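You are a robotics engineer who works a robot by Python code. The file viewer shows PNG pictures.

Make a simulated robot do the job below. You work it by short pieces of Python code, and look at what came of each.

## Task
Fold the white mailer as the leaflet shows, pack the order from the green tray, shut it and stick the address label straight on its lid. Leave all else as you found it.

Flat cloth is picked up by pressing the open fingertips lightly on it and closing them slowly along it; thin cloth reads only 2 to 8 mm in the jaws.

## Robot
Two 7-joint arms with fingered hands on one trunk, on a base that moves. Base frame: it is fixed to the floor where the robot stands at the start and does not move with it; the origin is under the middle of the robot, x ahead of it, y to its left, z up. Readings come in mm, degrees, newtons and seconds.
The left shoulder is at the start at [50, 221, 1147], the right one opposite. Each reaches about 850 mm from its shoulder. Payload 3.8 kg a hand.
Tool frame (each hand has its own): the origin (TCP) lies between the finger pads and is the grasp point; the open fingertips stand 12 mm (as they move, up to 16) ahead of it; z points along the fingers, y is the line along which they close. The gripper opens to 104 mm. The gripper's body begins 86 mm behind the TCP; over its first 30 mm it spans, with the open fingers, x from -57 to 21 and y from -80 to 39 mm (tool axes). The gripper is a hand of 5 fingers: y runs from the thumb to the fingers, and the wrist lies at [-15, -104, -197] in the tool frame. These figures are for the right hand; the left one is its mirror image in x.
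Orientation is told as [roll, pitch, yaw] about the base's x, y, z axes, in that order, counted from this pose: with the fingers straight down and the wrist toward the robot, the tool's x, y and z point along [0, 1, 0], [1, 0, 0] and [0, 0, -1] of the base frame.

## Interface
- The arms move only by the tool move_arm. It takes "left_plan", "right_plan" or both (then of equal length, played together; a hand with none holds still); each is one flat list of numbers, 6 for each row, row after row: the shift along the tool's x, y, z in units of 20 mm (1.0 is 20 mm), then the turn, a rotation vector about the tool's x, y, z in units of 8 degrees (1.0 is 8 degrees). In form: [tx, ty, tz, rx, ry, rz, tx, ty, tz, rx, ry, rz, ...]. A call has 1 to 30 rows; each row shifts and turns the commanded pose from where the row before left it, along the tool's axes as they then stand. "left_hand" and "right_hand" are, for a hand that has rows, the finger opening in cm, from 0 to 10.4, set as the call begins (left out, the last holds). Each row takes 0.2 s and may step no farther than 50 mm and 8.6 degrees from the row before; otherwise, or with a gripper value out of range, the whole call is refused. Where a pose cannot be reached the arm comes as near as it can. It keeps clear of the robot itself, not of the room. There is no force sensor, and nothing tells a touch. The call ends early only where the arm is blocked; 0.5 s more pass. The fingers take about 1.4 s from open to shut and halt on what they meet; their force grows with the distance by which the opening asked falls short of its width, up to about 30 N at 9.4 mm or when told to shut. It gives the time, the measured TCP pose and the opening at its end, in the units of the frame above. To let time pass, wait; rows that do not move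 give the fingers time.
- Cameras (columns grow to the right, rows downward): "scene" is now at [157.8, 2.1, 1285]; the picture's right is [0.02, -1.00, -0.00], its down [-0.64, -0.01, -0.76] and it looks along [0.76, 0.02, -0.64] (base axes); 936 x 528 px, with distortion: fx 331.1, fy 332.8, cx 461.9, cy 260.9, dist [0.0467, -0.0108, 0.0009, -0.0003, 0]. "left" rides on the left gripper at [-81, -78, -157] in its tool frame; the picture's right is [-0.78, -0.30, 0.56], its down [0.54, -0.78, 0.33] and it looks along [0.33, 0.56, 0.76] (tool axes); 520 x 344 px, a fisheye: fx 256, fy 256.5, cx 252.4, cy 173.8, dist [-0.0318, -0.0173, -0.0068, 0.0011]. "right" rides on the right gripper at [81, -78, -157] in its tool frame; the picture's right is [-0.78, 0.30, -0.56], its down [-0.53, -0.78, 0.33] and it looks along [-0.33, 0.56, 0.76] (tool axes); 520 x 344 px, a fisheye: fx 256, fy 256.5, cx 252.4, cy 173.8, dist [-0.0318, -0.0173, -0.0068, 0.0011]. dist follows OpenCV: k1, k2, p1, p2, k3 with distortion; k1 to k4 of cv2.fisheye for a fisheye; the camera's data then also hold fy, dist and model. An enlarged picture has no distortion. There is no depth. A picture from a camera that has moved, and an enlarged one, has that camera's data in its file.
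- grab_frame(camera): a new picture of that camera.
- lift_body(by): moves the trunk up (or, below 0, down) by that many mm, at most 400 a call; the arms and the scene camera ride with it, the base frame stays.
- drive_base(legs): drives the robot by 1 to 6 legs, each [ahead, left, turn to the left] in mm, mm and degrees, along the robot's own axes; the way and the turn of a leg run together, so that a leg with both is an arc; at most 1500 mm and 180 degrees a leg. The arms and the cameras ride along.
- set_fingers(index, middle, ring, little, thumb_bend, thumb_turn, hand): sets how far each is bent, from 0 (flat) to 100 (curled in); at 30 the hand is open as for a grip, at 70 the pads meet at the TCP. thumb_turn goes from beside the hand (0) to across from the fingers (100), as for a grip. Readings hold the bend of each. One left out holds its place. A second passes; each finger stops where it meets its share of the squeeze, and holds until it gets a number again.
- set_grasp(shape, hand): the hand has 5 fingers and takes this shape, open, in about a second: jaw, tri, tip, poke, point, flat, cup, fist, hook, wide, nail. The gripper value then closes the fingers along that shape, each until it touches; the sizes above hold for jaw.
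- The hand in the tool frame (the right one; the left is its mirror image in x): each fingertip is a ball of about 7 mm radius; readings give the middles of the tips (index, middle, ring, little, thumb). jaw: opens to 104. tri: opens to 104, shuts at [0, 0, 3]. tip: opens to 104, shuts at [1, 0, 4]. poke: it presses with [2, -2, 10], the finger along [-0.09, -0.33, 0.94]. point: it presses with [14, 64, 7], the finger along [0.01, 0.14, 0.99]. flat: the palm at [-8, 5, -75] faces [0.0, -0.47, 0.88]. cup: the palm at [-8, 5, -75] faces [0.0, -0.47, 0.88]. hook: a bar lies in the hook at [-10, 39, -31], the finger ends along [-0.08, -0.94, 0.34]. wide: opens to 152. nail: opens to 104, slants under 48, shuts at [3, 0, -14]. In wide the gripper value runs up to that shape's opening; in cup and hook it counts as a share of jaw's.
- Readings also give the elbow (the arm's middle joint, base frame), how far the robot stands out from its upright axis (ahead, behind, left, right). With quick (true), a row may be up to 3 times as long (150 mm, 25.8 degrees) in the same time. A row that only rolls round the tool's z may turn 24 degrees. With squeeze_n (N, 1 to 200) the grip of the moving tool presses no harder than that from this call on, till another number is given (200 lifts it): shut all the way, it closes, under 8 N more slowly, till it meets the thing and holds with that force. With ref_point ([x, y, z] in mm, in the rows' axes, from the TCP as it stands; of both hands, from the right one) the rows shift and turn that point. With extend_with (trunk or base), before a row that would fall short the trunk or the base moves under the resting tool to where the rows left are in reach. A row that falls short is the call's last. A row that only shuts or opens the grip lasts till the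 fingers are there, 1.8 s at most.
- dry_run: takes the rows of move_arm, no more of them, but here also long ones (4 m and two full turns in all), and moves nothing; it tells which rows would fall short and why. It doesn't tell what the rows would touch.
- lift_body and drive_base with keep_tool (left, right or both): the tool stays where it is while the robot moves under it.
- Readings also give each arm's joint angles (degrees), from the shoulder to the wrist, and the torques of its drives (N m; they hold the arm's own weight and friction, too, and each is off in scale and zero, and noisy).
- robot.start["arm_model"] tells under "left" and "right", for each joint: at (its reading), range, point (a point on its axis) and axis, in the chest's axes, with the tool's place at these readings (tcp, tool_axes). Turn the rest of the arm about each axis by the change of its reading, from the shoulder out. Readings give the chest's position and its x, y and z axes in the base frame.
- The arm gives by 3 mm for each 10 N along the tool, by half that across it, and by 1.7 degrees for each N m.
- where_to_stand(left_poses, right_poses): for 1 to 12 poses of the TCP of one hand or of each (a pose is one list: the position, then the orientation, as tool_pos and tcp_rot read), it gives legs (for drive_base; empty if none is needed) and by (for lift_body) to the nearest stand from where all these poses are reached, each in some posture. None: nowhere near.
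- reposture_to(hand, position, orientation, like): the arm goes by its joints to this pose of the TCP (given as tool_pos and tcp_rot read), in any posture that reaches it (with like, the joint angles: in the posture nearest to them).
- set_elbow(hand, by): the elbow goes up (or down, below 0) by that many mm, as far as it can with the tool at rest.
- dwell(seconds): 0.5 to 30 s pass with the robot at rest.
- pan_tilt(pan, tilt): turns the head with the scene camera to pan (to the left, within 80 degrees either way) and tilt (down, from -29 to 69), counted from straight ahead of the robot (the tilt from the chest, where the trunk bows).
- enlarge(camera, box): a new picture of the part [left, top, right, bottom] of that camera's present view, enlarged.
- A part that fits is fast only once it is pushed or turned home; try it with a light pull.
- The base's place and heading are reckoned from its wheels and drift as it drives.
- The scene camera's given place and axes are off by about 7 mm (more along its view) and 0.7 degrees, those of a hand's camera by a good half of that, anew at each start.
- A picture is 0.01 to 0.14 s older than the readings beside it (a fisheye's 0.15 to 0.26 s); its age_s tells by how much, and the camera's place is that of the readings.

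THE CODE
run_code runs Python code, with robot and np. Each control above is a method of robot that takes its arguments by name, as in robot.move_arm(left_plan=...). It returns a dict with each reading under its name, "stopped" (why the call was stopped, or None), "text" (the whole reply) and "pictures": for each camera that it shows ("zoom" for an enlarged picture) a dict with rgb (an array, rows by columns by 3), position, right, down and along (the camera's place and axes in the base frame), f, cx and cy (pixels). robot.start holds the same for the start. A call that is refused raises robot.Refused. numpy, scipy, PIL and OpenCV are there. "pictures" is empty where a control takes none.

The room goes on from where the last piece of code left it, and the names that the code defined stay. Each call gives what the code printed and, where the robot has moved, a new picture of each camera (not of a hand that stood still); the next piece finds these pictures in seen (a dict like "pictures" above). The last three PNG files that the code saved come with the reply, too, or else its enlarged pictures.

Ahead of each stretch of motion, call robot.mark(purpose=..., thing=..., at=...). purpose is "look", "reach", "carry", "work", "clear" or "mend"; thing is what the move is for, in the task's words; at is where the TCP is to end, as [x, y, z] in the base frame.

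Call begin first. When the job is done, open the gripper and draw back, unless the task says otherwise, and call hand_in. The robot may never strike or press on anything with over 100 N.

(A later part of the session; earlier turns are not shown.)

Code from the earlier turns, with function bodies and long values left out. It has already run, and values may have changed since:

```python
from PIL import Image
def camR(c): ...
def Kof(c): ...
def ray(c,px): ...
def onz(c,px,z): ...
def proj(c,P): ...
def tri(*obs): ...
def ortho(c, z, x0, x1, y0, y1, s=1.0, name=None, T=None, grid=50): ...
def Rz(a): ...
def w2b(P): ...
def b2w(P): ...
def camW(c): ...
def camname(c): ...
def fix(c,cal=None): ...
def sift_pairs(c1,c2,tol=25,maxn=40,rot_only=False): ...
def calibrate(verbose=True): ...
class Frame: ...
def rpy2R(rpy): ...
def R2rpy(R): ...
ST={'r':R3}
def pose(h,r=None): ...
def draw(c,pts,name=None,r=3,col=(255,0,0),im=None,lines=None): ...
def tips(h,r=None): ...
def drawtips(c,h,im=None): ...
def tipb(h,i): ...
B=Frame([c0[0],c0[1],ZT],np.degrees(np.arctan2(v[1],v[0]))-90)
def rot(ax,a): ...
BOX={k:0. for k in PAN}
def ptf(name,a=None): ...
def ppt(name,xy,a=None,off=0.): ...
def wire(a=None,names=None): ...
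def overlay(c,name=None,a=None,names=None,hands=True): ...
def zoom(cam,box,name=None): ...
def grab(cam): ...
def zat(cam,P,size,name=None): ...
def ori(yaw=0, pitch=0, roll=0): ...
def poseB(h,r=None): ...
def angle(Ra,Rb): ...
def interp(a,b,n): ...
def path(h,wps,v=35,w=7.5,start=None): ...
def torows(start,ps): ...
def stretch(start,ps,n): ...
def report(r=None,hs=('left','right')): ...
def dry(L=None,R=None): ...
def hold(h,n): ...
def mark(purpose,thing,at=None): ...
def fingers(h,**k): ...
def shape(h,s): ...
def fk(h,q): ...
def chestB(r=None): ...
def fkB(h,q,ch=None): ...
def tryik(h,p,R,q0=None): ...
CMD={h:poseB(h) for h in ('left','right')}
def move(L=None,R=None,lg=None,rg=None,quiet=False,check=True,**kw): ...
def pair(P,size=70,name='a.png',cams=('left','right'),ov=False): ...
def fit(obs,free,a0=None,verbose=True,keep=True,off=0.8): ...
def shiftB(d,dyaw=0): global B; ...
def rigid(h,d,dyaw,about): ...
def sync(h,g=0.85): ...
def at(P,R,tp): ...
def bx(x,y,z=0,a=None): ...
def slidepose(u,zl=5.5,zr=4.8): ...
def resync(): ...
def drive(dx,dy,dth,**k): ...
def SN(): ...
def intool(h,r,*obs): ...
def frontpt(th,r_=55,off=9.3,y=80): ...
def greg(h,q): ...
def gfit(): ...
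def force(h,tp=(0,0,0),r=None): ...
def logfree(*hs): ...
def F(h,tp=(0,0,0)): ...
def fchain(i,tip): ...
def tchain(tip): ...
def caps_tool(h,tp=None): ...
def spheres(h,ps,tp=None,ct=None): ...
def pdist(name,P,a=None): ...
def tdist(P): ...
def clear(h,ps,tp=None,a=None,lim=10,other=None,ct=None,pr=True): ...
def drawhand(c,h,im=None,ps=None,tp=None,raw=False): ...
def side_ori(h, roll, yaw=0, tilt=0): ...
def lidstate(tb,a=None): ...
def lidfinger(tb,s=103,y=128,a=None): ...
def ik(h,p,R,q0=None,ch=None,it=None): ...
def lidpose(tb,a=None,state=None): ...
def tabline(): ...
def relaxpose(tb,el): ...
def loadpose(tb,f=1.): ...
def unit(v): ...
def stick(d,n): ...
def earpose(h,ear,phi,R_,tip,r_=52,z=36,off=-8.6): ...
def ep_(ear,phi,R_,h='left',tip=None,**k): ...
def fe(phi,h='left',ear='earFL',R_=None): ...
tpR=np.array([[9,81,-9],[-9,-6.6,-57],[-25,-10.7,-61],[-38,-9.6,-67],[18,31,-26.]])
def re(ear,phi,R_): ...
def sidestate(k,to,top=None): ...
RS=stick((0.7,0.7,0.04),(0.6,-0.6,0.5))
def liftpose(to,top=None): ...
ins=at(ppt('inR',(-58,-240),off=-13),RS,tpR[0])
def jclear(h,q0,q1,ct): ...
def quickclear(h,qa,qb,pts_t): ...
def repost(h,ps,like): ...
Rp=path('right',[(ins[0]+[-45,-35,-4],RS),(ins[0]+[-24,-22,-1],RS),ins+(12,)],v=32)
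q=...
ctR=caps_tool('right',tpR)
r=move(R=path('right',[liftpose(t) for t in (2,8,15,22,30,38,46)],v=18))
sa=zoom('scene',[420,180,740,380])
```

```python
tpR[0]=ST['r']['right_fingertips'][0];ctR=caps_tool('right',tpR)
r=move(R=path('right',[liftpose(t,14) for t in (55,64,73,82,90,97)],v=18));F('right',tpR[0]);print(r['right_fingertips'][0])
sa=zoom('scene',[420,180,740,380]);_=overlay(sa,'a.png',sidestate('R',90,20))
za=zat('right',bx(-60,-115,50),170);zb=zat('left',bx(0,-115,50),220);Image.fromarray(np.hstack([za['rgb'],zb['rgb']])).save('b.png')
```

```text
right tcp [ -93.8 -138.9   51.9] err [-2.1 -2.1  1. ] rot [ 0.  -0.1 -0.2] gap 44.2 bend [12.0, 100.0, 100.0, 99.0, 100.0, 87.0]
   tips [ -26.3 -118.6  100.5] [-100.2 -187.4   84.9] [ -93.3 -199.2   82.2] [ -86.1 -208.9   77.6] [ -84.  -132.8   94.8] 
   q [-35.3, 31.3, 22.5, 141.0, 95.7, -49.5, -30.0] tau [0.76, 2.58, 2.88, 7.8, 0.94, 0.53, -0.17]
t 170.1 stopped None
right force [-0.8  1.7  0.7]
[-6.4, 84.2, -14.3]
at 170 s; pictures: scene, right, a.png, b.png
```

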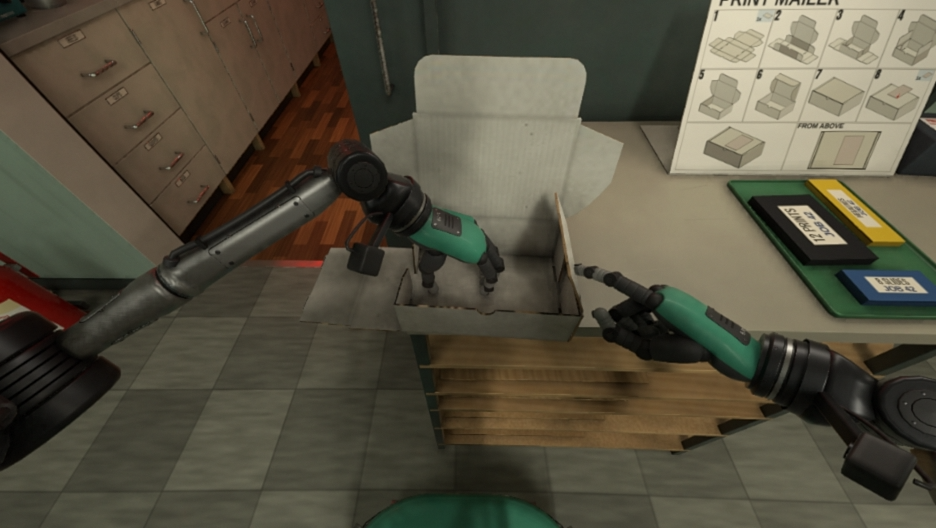

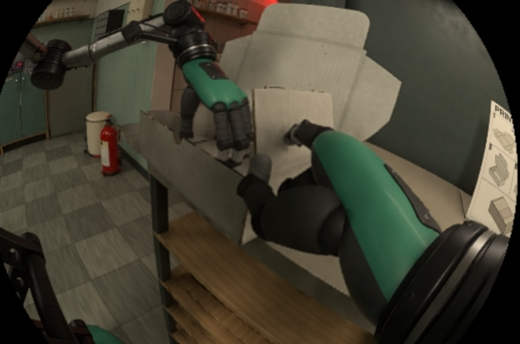

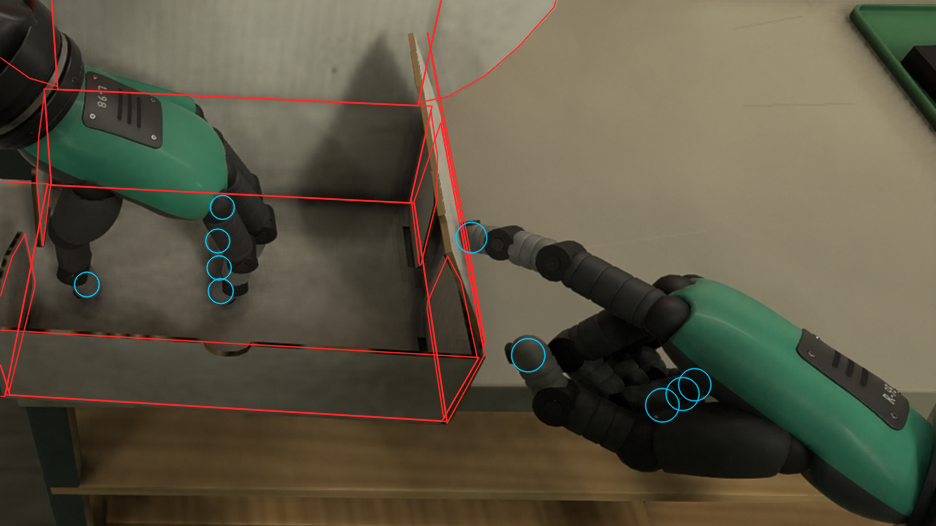

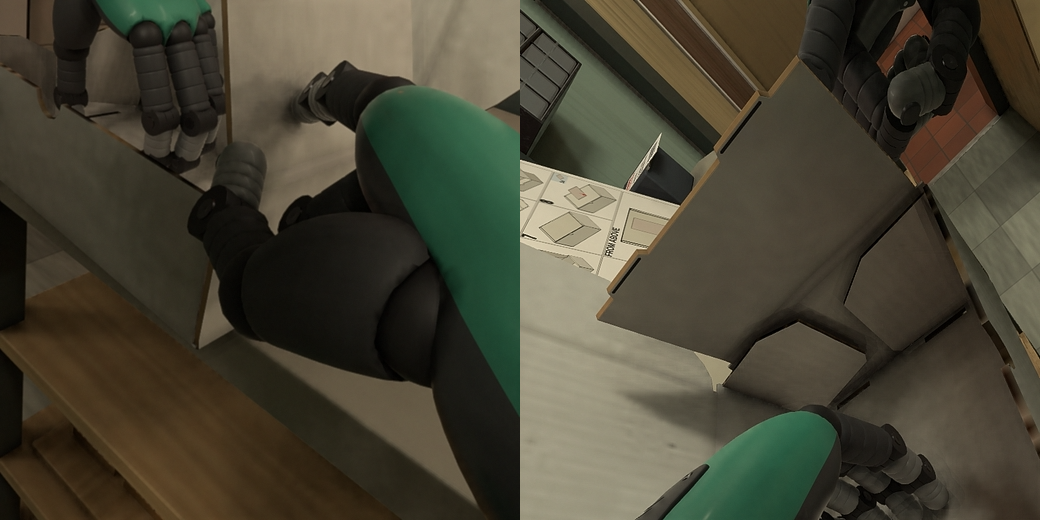

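```python
def jawtips(g):
    G=np.array([0,20,40,60,80,104.]);y=np.interp(g,G,[7,17,27,37,47.5,59]);return np.array([[6,y,4],[-11,y+.3,4],[-27.5,y+.8,.3],[-42.5,y+2,np.interp(g,[0,60,104],[-12,-12,-19])],[0,-y-.8,2.7]])
def rollstate(k,to,beta,sp=None):
    a=dict(BOX);a['out'+k]=to;a['sp'+k]=beta/2 if sp is None else sp;a['in'+k]=beta-a['sp'+k];return a
def rollpose(k,beta,rf=48,zt=45,pre=3.,to=90,pitch=None,g=None,x=-12,sp=None):
    s=1 if k=='L' else -1;a=rollstate(k,to,beta,sp)
    Fp=ppt('in'+k,(x,s*(189+rf)),a,off=-8.4);Tp=ppt('out'+k,(x,s*(114.5+zt)),a,off=-9+pre)
    v=(Fp-Tp)@Rz(BOX['yaw'])
    if pitch is None: pitch=np.degrees(np.arctan2(v[2],-s*v[1]));g=np.linalg.norm(v)-14.8
    R_=ori(-s*90+BOX['yaw'],pitch);tp=jawtips(g)
    return at(Fp,R_,[0,tp[0][1],4]),g,a,pitch
STG=[dict(beta=0,to=45,pitch=50,g=66,rf=44),dict(beta=10,to=70,pitch=57,g=66,rf=44),dict(beta=22,to=90,pitch=63,g=66,rf=44),dict(beta=38,rf=46,zt=42),dict(beta=62,zt=44),dict(beta=90,zt=46),dict(beta=112,zt=42),dict(beta=132,zt=34,rf=46),dict(beta=152,zt=27,rf=44),dict(beta=168,zt=25,rf=44),dict(beta=180,zt=25,rf=44)]
oth=spheres('left',poseB('left'));q=[20,45,-20,100,120,-50,-60]
for s_ in STG:
    ps,g,a,pt=rollpose('R',**s_);q,ep,er,pts=ik('right',*ps,q0=q);print(s_['beta'],np.round(ps[0]),'g %.0f pitch %.0f'%(g,pt),np.round(q),round(ep),end='');clear('right',ps,jawtips(g),a=a,lim=7,other=oth)
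```

```text
0 [ -11. -245.   51.] g 66 pitch 50 [  8.  47.   4.  89. 134. -90. -88.] 0   right inR/middle2 -7, inR/middle3 -5, inR/index2 -3, inR/ring2 -3, inR/index3 -2, inR/ring3 -2, inR/little3 -0
10 [  -9. -193.   82.] g 66 pitch 57 [  8.  39.   6.  96. 133. -87. -82.] 0   right inR/middle3 -0, inR/index3 0, inR/ring3 2, inR/middle2 5
22 [  -7. -139.   85.] g 66 pitch 63 [  9.  30.   4.  98. 130. -84. -81.] 0   right inR/middle3 0, inR/index3 0, inR/ring3 4
38 [  -6. -122.   82.] g 65 pitch 68 [  9.  24.   4.  97. 129. -85. -82.] 0   right outR/thumb3 -2, inR/index3 0, inR/middle3 0, earFR/thumb3 2, inR/ring3 4
62 [  -6. -112.   78.] g 61 pitch 51 [ 11.  31.   1. 105. 118. -80. -73.] 0   right outR/thumb3 -2, inR/index3 0, inR/middle3 0, earFR/thumb3 1, inR/ring3 4
90 [  -6. -105.   68.] g 53 pitch 31 [ 17.  40.  -7. 112. 104. -78. -60.] 0   right outR/thumb3 -2, inR/index3 0, inR/middle3 0, earFR/thumb3 1, inR/ring3 4
112 [  -6. -104.   57.] g 47 pitch 19 [ 24.  44. -15. 115.  96. -78. -52.] 0   right outR/thumb3 -3, inR/index3 0, inR/middle3 0, earFR/thumb3 1, inR/ring3 4
132 [  -6. -108.   45.] g 38 pitch 14 [ 27.  47. -20. 116.  93. -78. -50.] 0   right outR/thumb3 -3, inR/index3 0, inR/middle3 0, earFR/thumb3 1, inR/ring3 3
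152 [  -6. -113.   36.] g 26 pitch 11 [ 28.  49. -22. 115.  93. -77. -50.] 0   right outR/thumb3 -3, inR/index3 0, inR/middle3 0, earFR/thumb3 1, inR/ring3 2, inR/little3 7
168 [  -6. -118.   31.] g 15 pitch 6 [ 33.  50. -27. 116.  89. -78. -46.] 0   right outR/thumb3 -3, inR/index3 0, earFR/thumb3 0, inR/middle3 0, inR/ring3 1, inR/little3 4, outR/thumb2 5
180 [  -6. -122.   30.] g 6 pitch -1 [ 39.  51. -33. 117.  85. -81. -41.] 0   right outR/thumb3 -3, outR/thumb2 -1, earBR/ring3 -1, inR/index3 0, earFR/thumb3 0, inR/middle3 0, inR/ring3 1, earBR/little3 2, earFR/thumb2 2
at 170 s; pictures: none, as the robot has not moved
```

```python
Rj=ori(90+BOX['yaw'],50);pj=(np.array([-12,-295,85.]),Rj)
Rp=path('right',[liftpose(75,6),liftpose(52,0)],v=30);last=Rp[-1]
Rp+=path('right',[(last[0]+[10,-45,15],interp(last,pj,3)[0][1]),pj],v=35,start=last)
for ps in Rp[3:]: clear('right',ps,ct=ctR,a=rollstate('R',48,0),lim=10)
mark('reach','right side wall of the white mailer',pj[0])
r=move(R=Rp);r=shape('right','jaw')
sa=zoom('scene',[420,180,740,380]);_=overlay(sa,'a.png',rollstate('R',48,4))
```

```text
right inR/index3 -7, inR/index2 -1, inR/index1 6
   right inR/index3 -7, inR/index2 -1, inR/index1 9
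   right inR/index3 -7, inR/index2 0
   right inR/index3 -6, inR/index2 5
   right inR/index3 2
   right 
   right 
   right 
   right 
   right 
right tcp [ -11.  -294.3   87.4] err [1.  0.7 2.4] rot [-0.  -0.2  0.1] gap 44.3 bend [12.0, 100.0, 100.0, 99.0, 100.0, 87.0]
   tips [  -3.4 -251.3  161.1] [  -2.5 -344.   118. ] [  10.2 -348.9  121. ] [  22.8 -351.6  122.1] [ -29.3 -293.7  127.9] 
   q [12.1, 43.2, 15.5, 85.1, 129.8, -102.2, -79.5] tau [8.2, 9.38, 5.88, 5.74, 1.02, 0.37, -0.03]
t 173.2 stopped None
right jaw 92.5 [30.0, 36.0, 34.0, 43.0, 34.0, 97.0] [[6.2, 58.4, 2.0], [-11.0, 51.2, 4.6], [-27.7, 53.4, 1.7], [-44.0, 44.9, -13.2], [1.5, -55.3, 2.6]] None
at 174 s; pictures: scene, right, a.png
```

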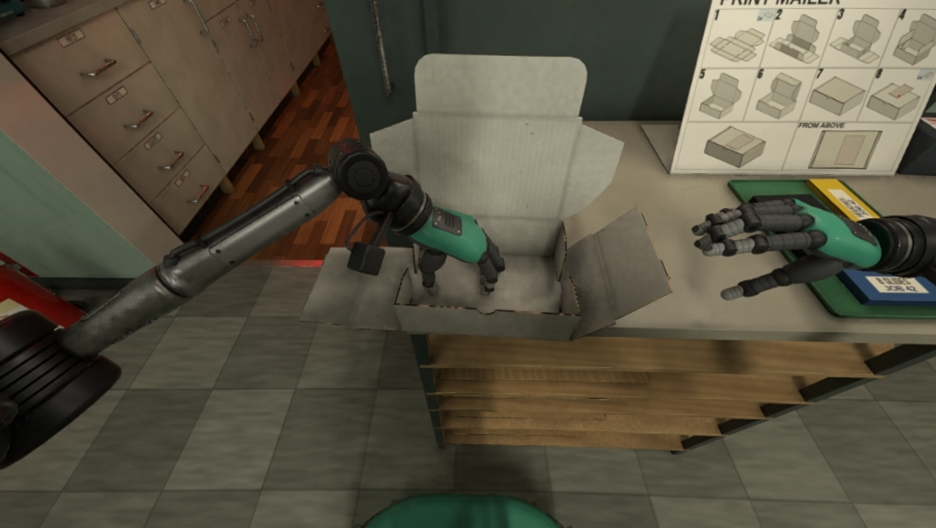

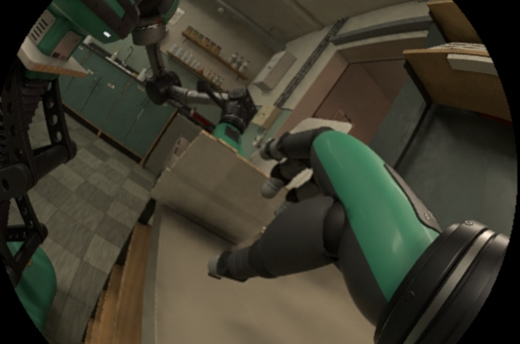

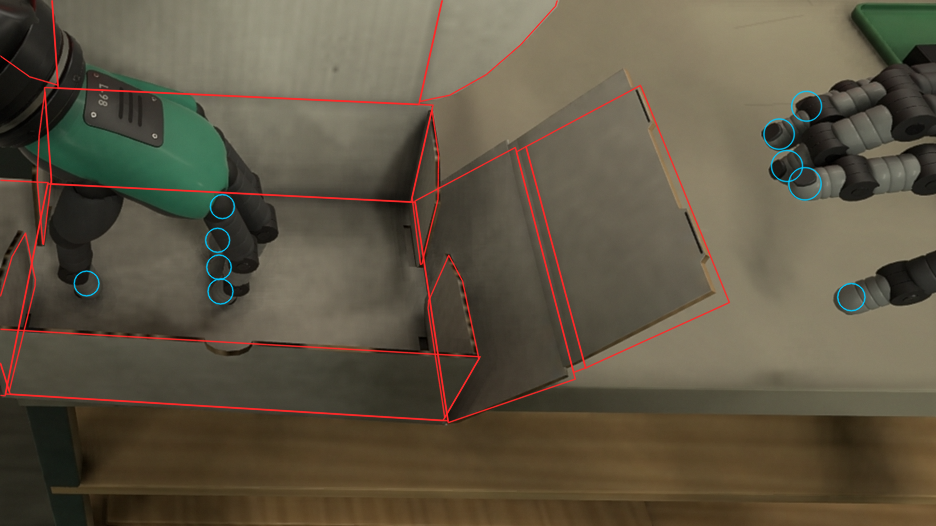

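```python
sync('right');logfree('right')
def RP(**k): return rollpose('R',**k)
a0=RP(beta=5,to=50,pitch=55,g=66,rf=44)[0]
Rp=path('right',[(a0[0]+[0,-22,2],a0[1]),a0+(15,),RP(beta=12,to=70,pitch=59,g=66,rf=44)[0],RP(beta=22,to=90,pitch=63,g=66,rf=44)[0],RP(beta=40,rf=46,zt=44,pre=3)[0]+(12,)],v=20)
for ps in Rp[:5]: clear('right',ps,jawtips(66),a=rollstate('R',54,5),lim=10)
mark('work','right side wall of the white mailer',RP(beta=180,zt=25,rf=44)[0][0])
r=move(R=Rp,rg=6.5);F('right');F('left')
def look2(a,k='R',name='a.png'):
    s=1 if k=='L' else -1
    z1=zat('scene',bx(0,s*100,55),300);z2=zat('left' if k=='R' else 'right',bx(0,s*100,45),190);z3=zat('right' if k=='R' else 'left',bx(-30,s*110,45),150)
    _=overlay(z1,name,a);Image.fromarray(np.hstack([overlay(z2,None,a,hands=False),z3['rgb']])).save('b.png');return z1,z2,z3
zz=look2(rollstate('R',90,40))
```

```text
right 
   right 
   right 
   right 
   right inR/middle2 7, inR/middle3 8, inR/index3 8, inR/ring3 9, inR/index2 10
right tcp [  -8.1 -121.1   83.3] err [-1.7 -0.3  1. ] rot [-0.1 -0.1  0.2] gap 64.7 bend [45.0, 45.0, 44.0, 44.0, 45.0, 99.0]
   tips [ -12.  -100.9  117.7] [   3.7 -102.2  117.4] [  19.5 -104.3  120.8] [  35.6 -115.8  125.9] [  -7.9 -134.    45.3] 
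   q [8.8, 25.1, 4.2, 98.4, 127.8, -85.0, -80.6] tau [7.76, 3.24, 2.68, 6.92, 0.7, 0.46, -0.1]
t 177.2 stopped None
right force [ 0.6  3.4 -1.3]
left force [  0.7  -3.1 -22.8]
at 177 s; pictures: scene, right, a.png, b.png
```

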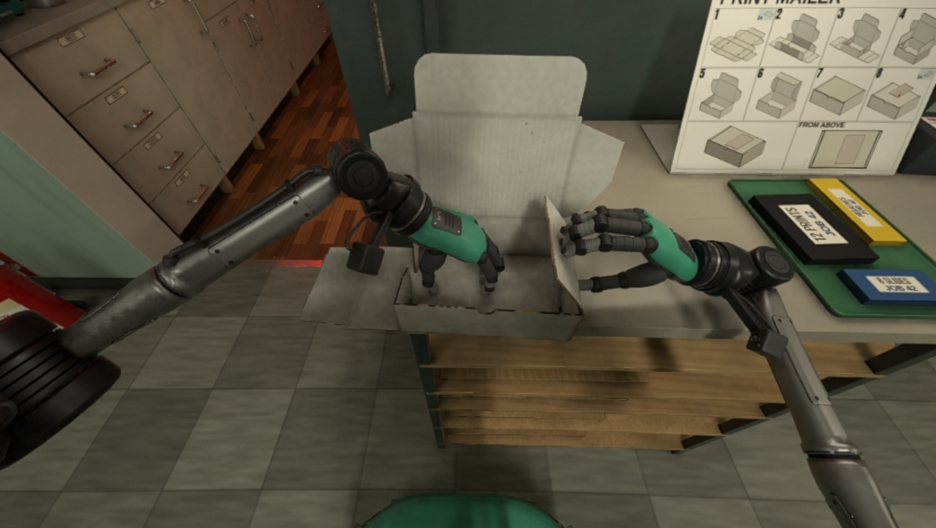

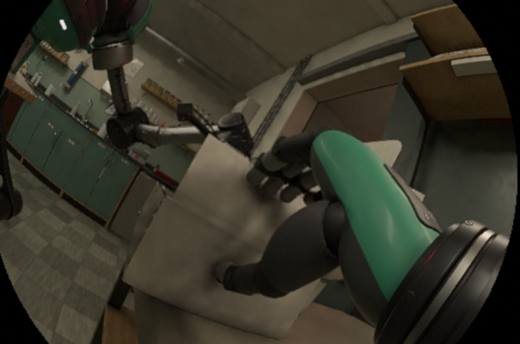

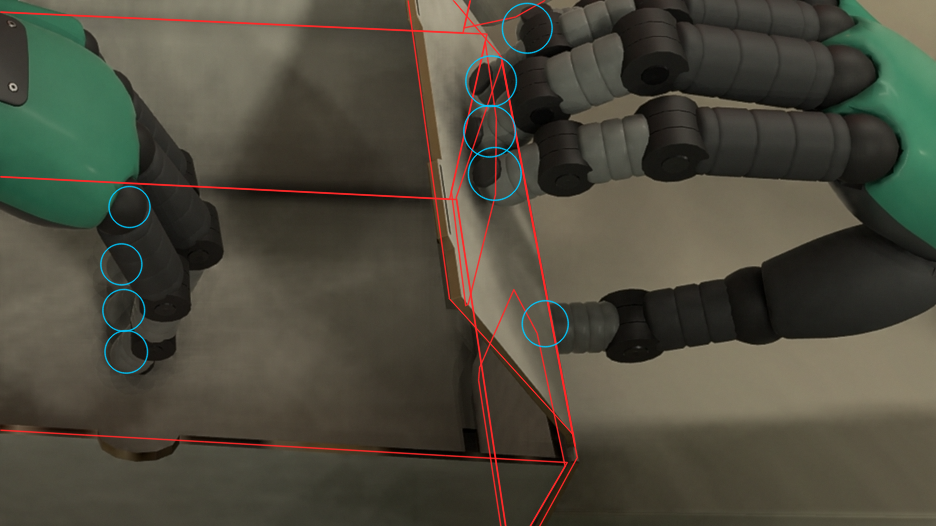

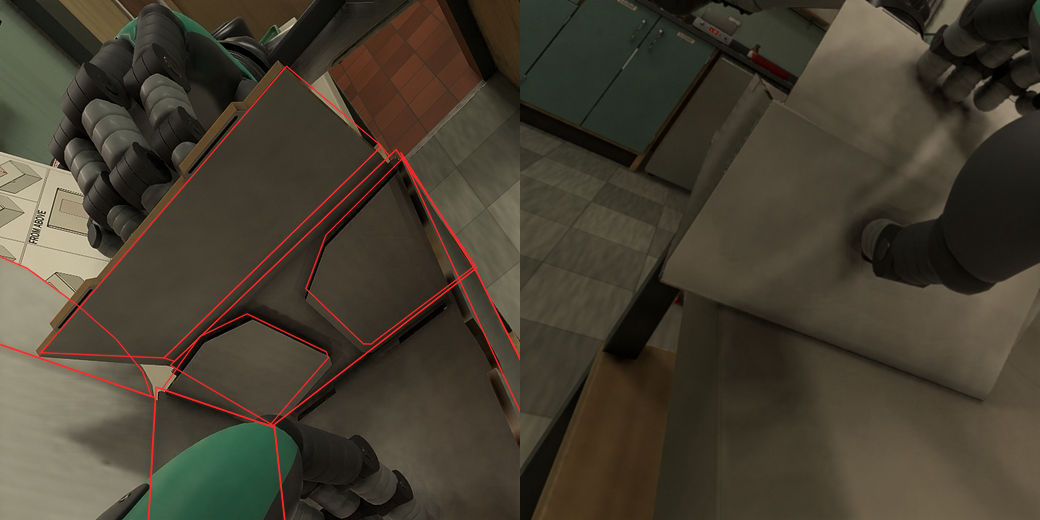

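```python
def step(k,**kw):
    h='right' if k=='R' else 'left';ps,g,a,pt=rollpose(k,**kw);P=path(h,[ps],v=10,w=7)
    r=move(**({'R':P,'rg':g/10} if k=='R' else {'L':P,'lg':g/10}),quiet=True);print(kw['beta'],'g %.0f'%g,'gap',r[h+'_finger_gap'],'err',poseB(h)[0]-CMD[h][0],'F',force(h));return a
a=step('R',beta=64,zt=44,rf=48,pre=3);a=step('R',beta=90,zt=46,rf=48,pre=4);a=step('R',beta=114,zt=42,rf=47,pre=5)
zz=look2(a)
```

```text
64 g 61 gap 62.5 err [-1.5 -1.4 -0. ] F [-0.1  1.5 -2. ]
90 g 52 gap 49.9 err [-4.  -1.3  0.9] F [-0.3  3.  -2.5]
114 g 44 gap 43.3 err [-2.6 -1.3  2.1] F [ 0.8  2.9 -5.5]
at 180 s; pictures: scene, right, a.png, b.png
```

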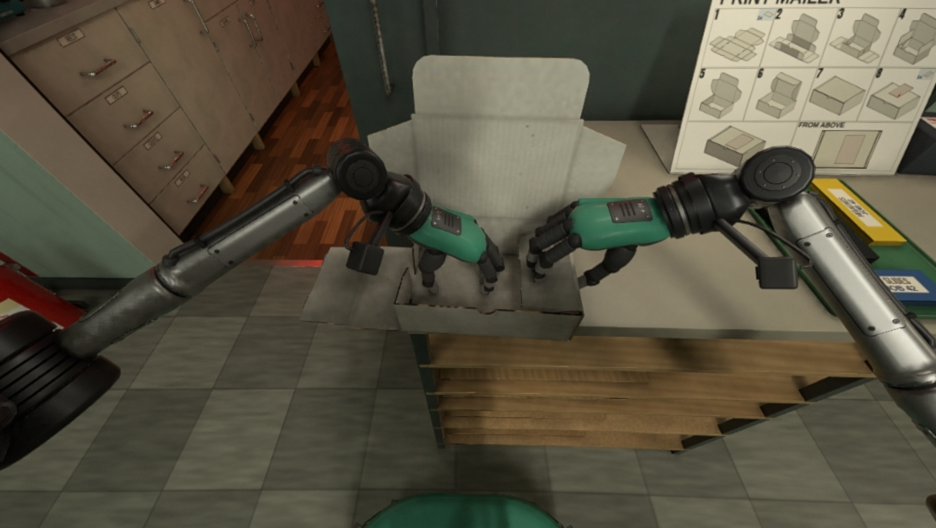

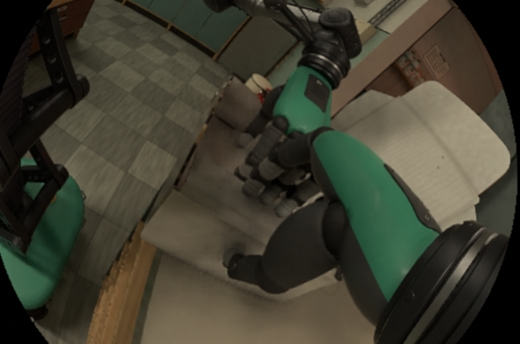

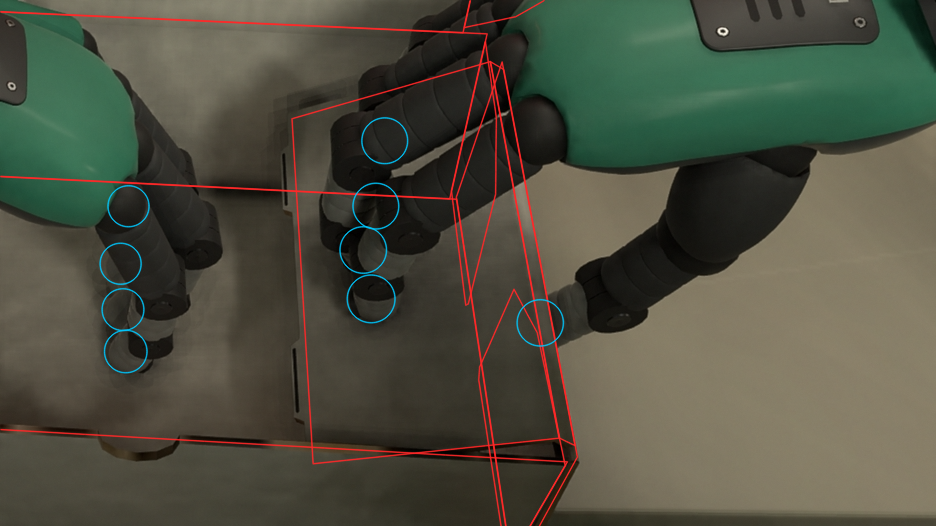

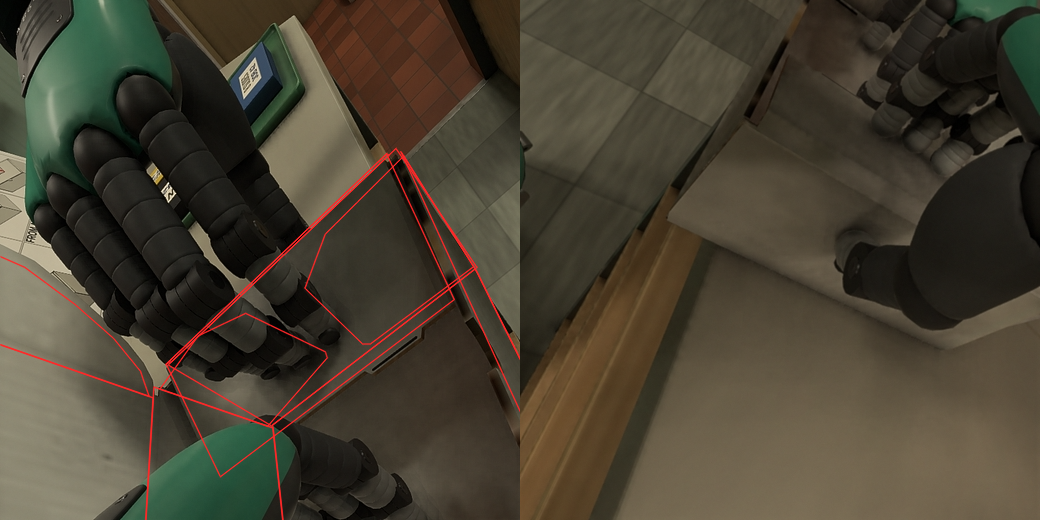

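```python
a=step('R',beta=134,zt=35,rf=46,pre=5);a=step('R',beta=152,zt=29,rf=44,pre=5);a=step('R',beta=167,zt=26,rf=44,pre=5)
a['back']=86
zz=look2(a);report(hs=['right'])
```

```text
134 g 35 gap 41.0 err [-2.1 -0.6  3.7] F [ -0.7   0.9 -10.1]
152 g 24 gap 41.0 err [-2.9  3.4  8.4] F [ -1.1  -4.3 -18.8]
167 g 13 gap 40.8 err [-1.7  5.2 12.7] F [ -2.  -10.5 -25.9]
right tcp [  -7.9 -111.5   44.8] err [-1.7  5.2 12.7] rot [ 1.6 -0.8  0.3] gap 40.8 bend [55.0, 53.0, 55.0, 58.0, 56.0, 100.0]
   tips [-13.  -83.9  45.7] [  4.1 -81.8  44.7] [ 19.9 -86.5  47.3] [ 33.9 -88.9  60. ] [  -8.4 -134.3   40.9] 
   q [30.1, 44.7, -20.8, 117.5, 86.1, -83.9, -45.1] tau [0.89, 9.12, 0.17, -1.55, -2.99, -3.1, -0.26]
t 182.7 stopped None
at 183 s; pictures: scene, right, a.png, b.png
```

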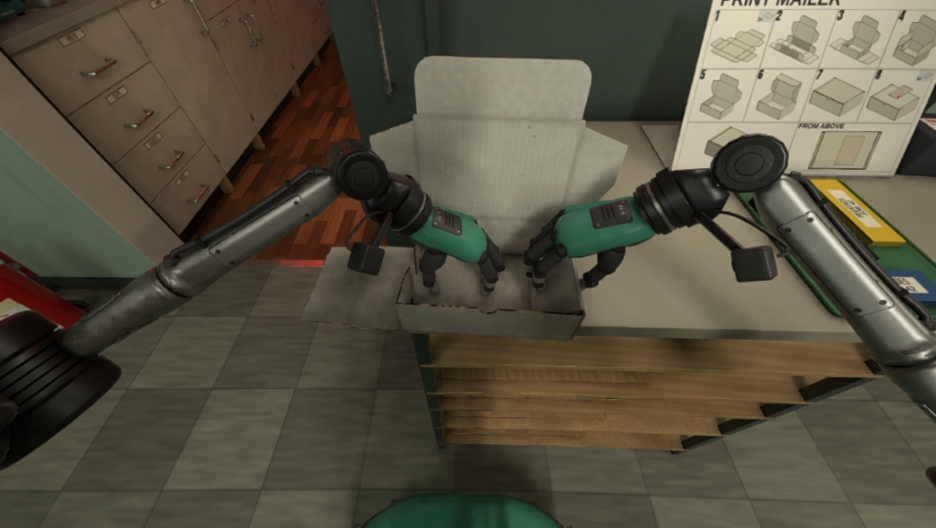

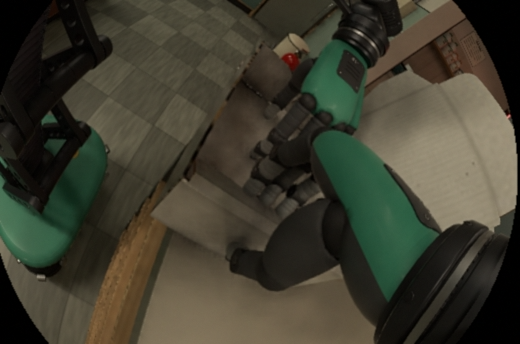

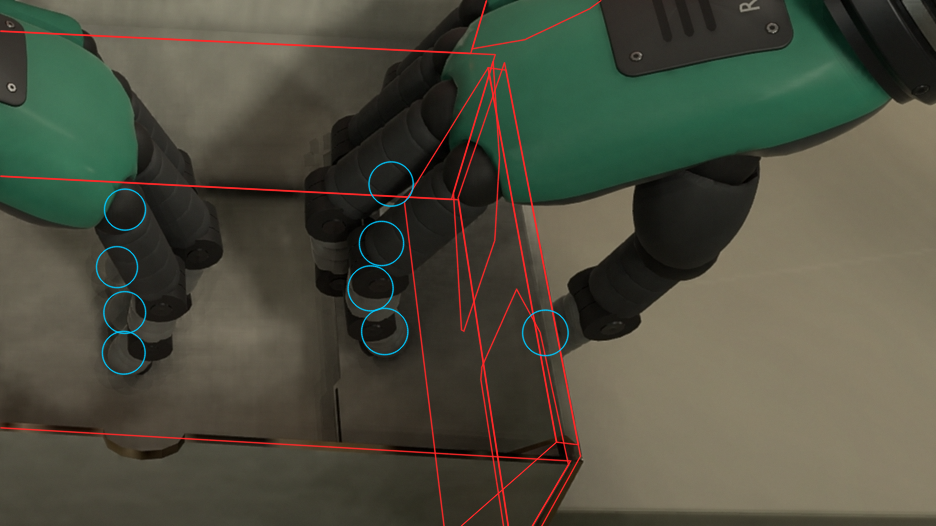

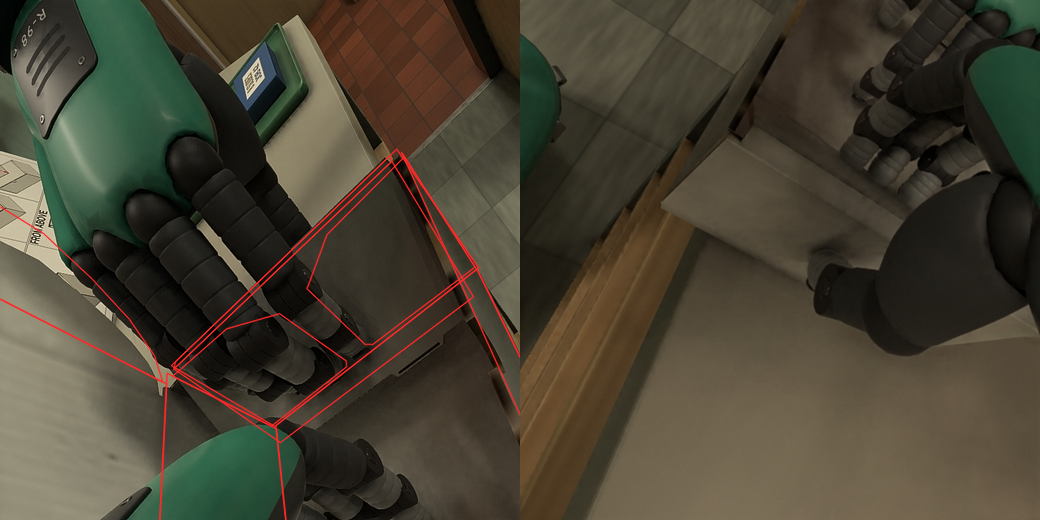

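```python
z1=zat('left',bx(55,-90,35),90);z2=zat('left',bx(-55,-90,35),90);z3=zat('right',bx(-70,-108,60),60);z4=zat('right',bx(70,-108,60),100)
Image.fromarray(np.vstack([np.hstack([z1['rgb'],z2['rgb']]),np.hstack([z3['rgb'],z4['rgb']])])).save('a.png')
z5=zat('scene',bx(-50,-100,50),110,'b.png')
```

```text
at 183 s; pictures: a.png, b.png
```

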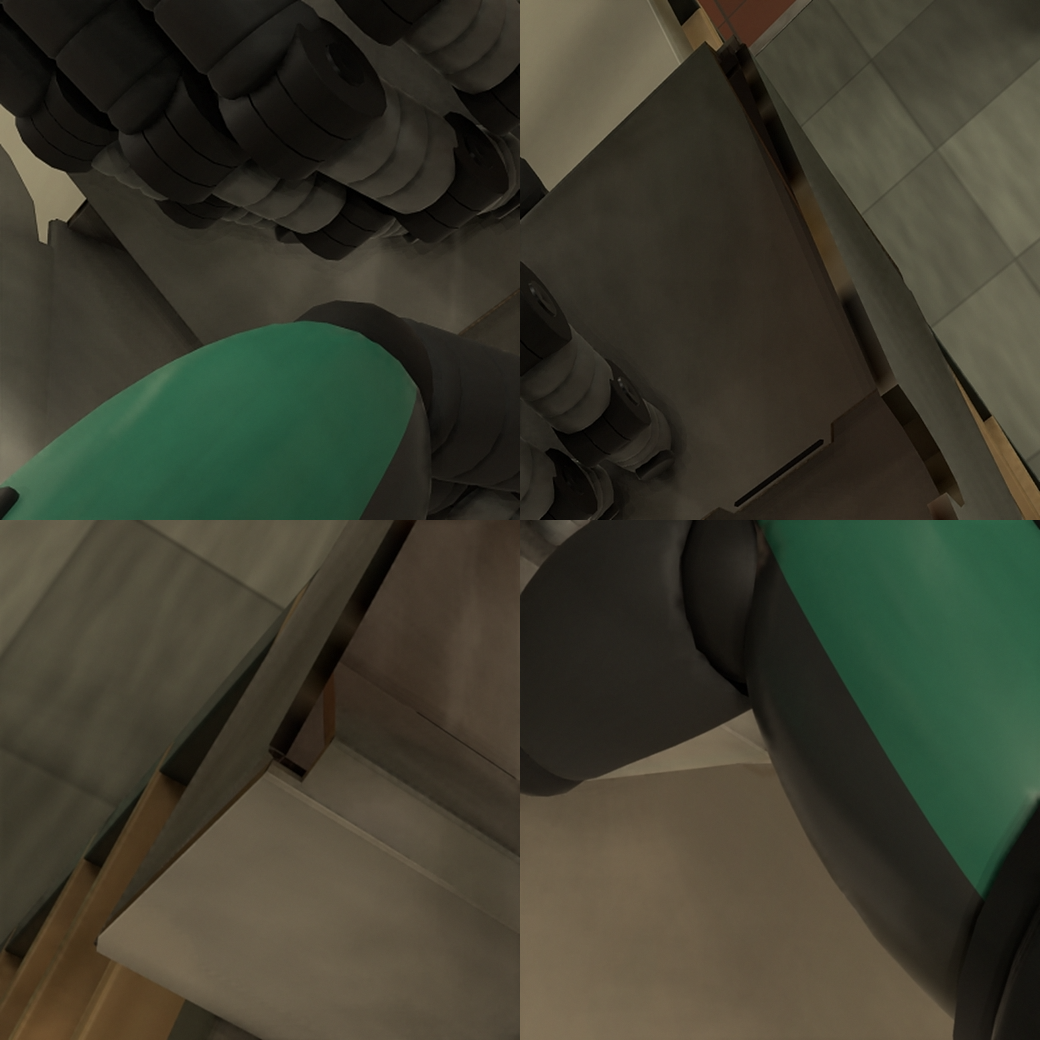

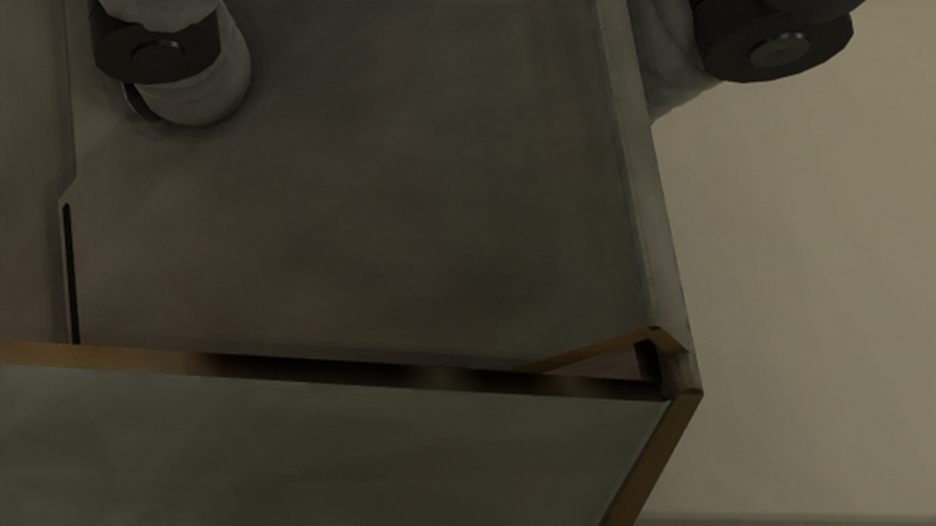

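```python
mark('mend','right side wall of the white mailer',rollpose('R',beta=55,zt=44)[0][0])
a=step('R',beta=125,zt=38,rf=46,pre=4);a=step('R',beta=90,zt=46,rf=48,pre=4);a=step('R',beta=50,zt=44,rf=48,pre=3)
zz=look2(a)
```

```text
125 g 40 gap 37.3 err [-2.8  0.  -1. ] F [-0.5  1.9 -2.4]
90 g 52 gap 53.5 err [-1.7 -0.3 -0.8] F [0.  1.2 1.1]
50 g 63 gap 66.3 err [-2.1  0.2 -0.2] F [0.  1.  0.9]
at 187 s; pictures: scene, right, a.png, b.png
```

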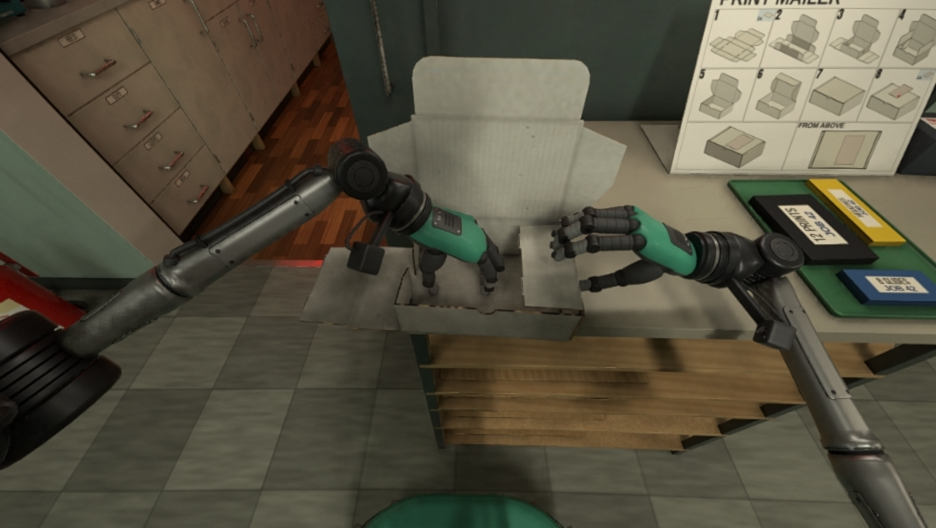

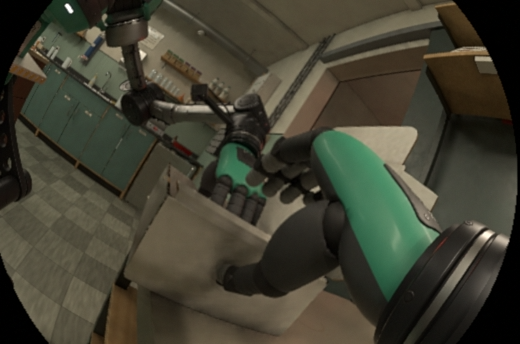

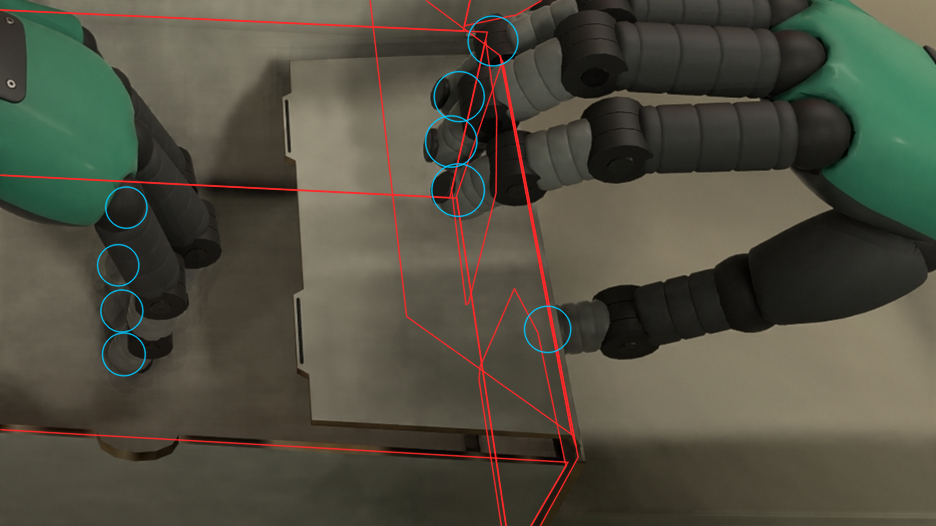

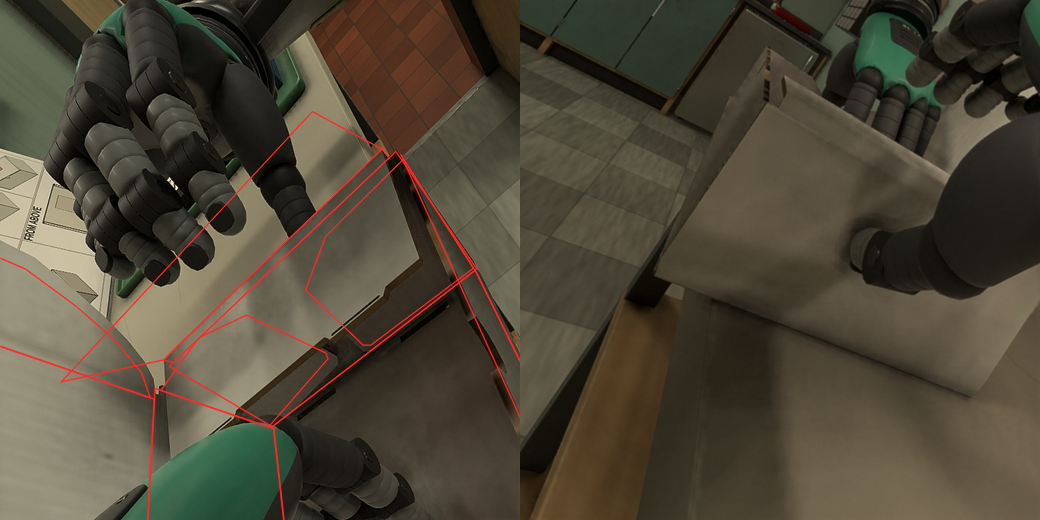

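```python
import inspect
a=rollstate('R',90,88)
z1=zat('scene',bx(0,-100,55),260,'a.png')
z2=zat('left',bx(10,-105,35),170,'b.png')
c=grab('right');Image.fromarray(c['rgb']).resize((1040,688)).save('c.png')
```

```text
at 187 s; pictures: a.png, b.png, c.png
```

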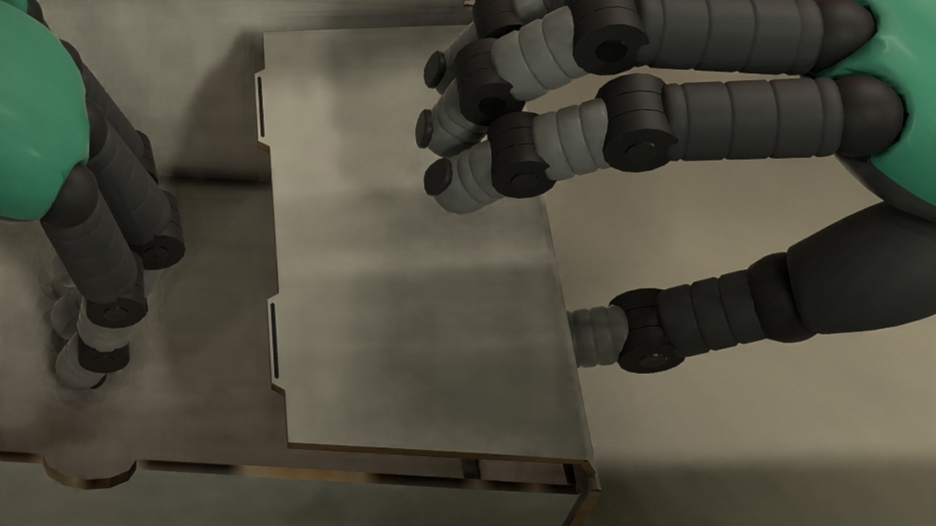

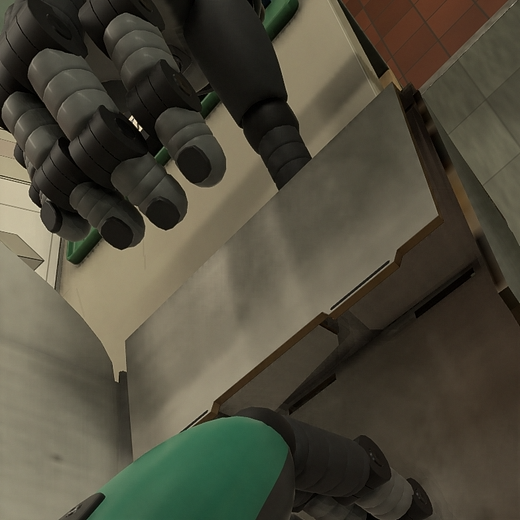

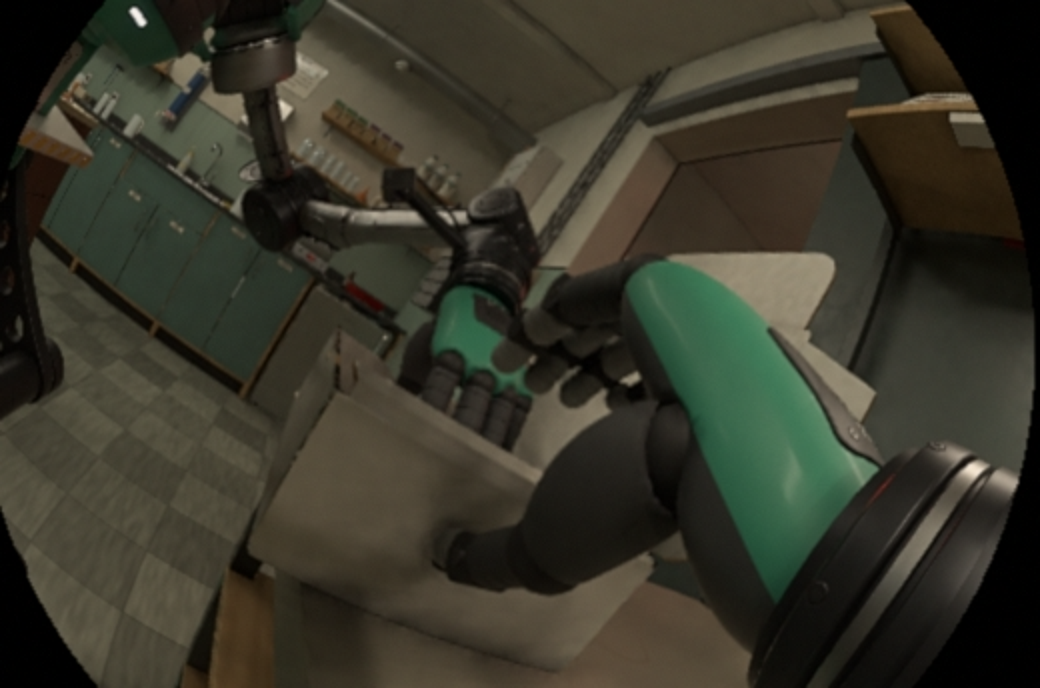

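```python
a=rollstate('R',90,88)
z2=zat('left',bx(5,-110,15),90);z3=zat('left',bx(70,-105,55),80)
Image.fromarray(np.hstack([z2['rgb'],z3['rgb']])).resize((1560,780)).save('a.png')
Image.fromarray(np.hstack([overlay(z2,None,a,hands=False),overlay(z3,None,a,hands=False)])).resize((1560,780)).save('b.png')
z1=zat('scene',bx(70,-100,60),160);overlay(z1,'c.png',a)
print(B.cam(z2)['position'],B.cam(z1)['position'])
```

```text
[-80.7 102.7 174.3] [-277.5   14.1  416.4]
at 187 s; pictures: a.png, b.png, c.png
```

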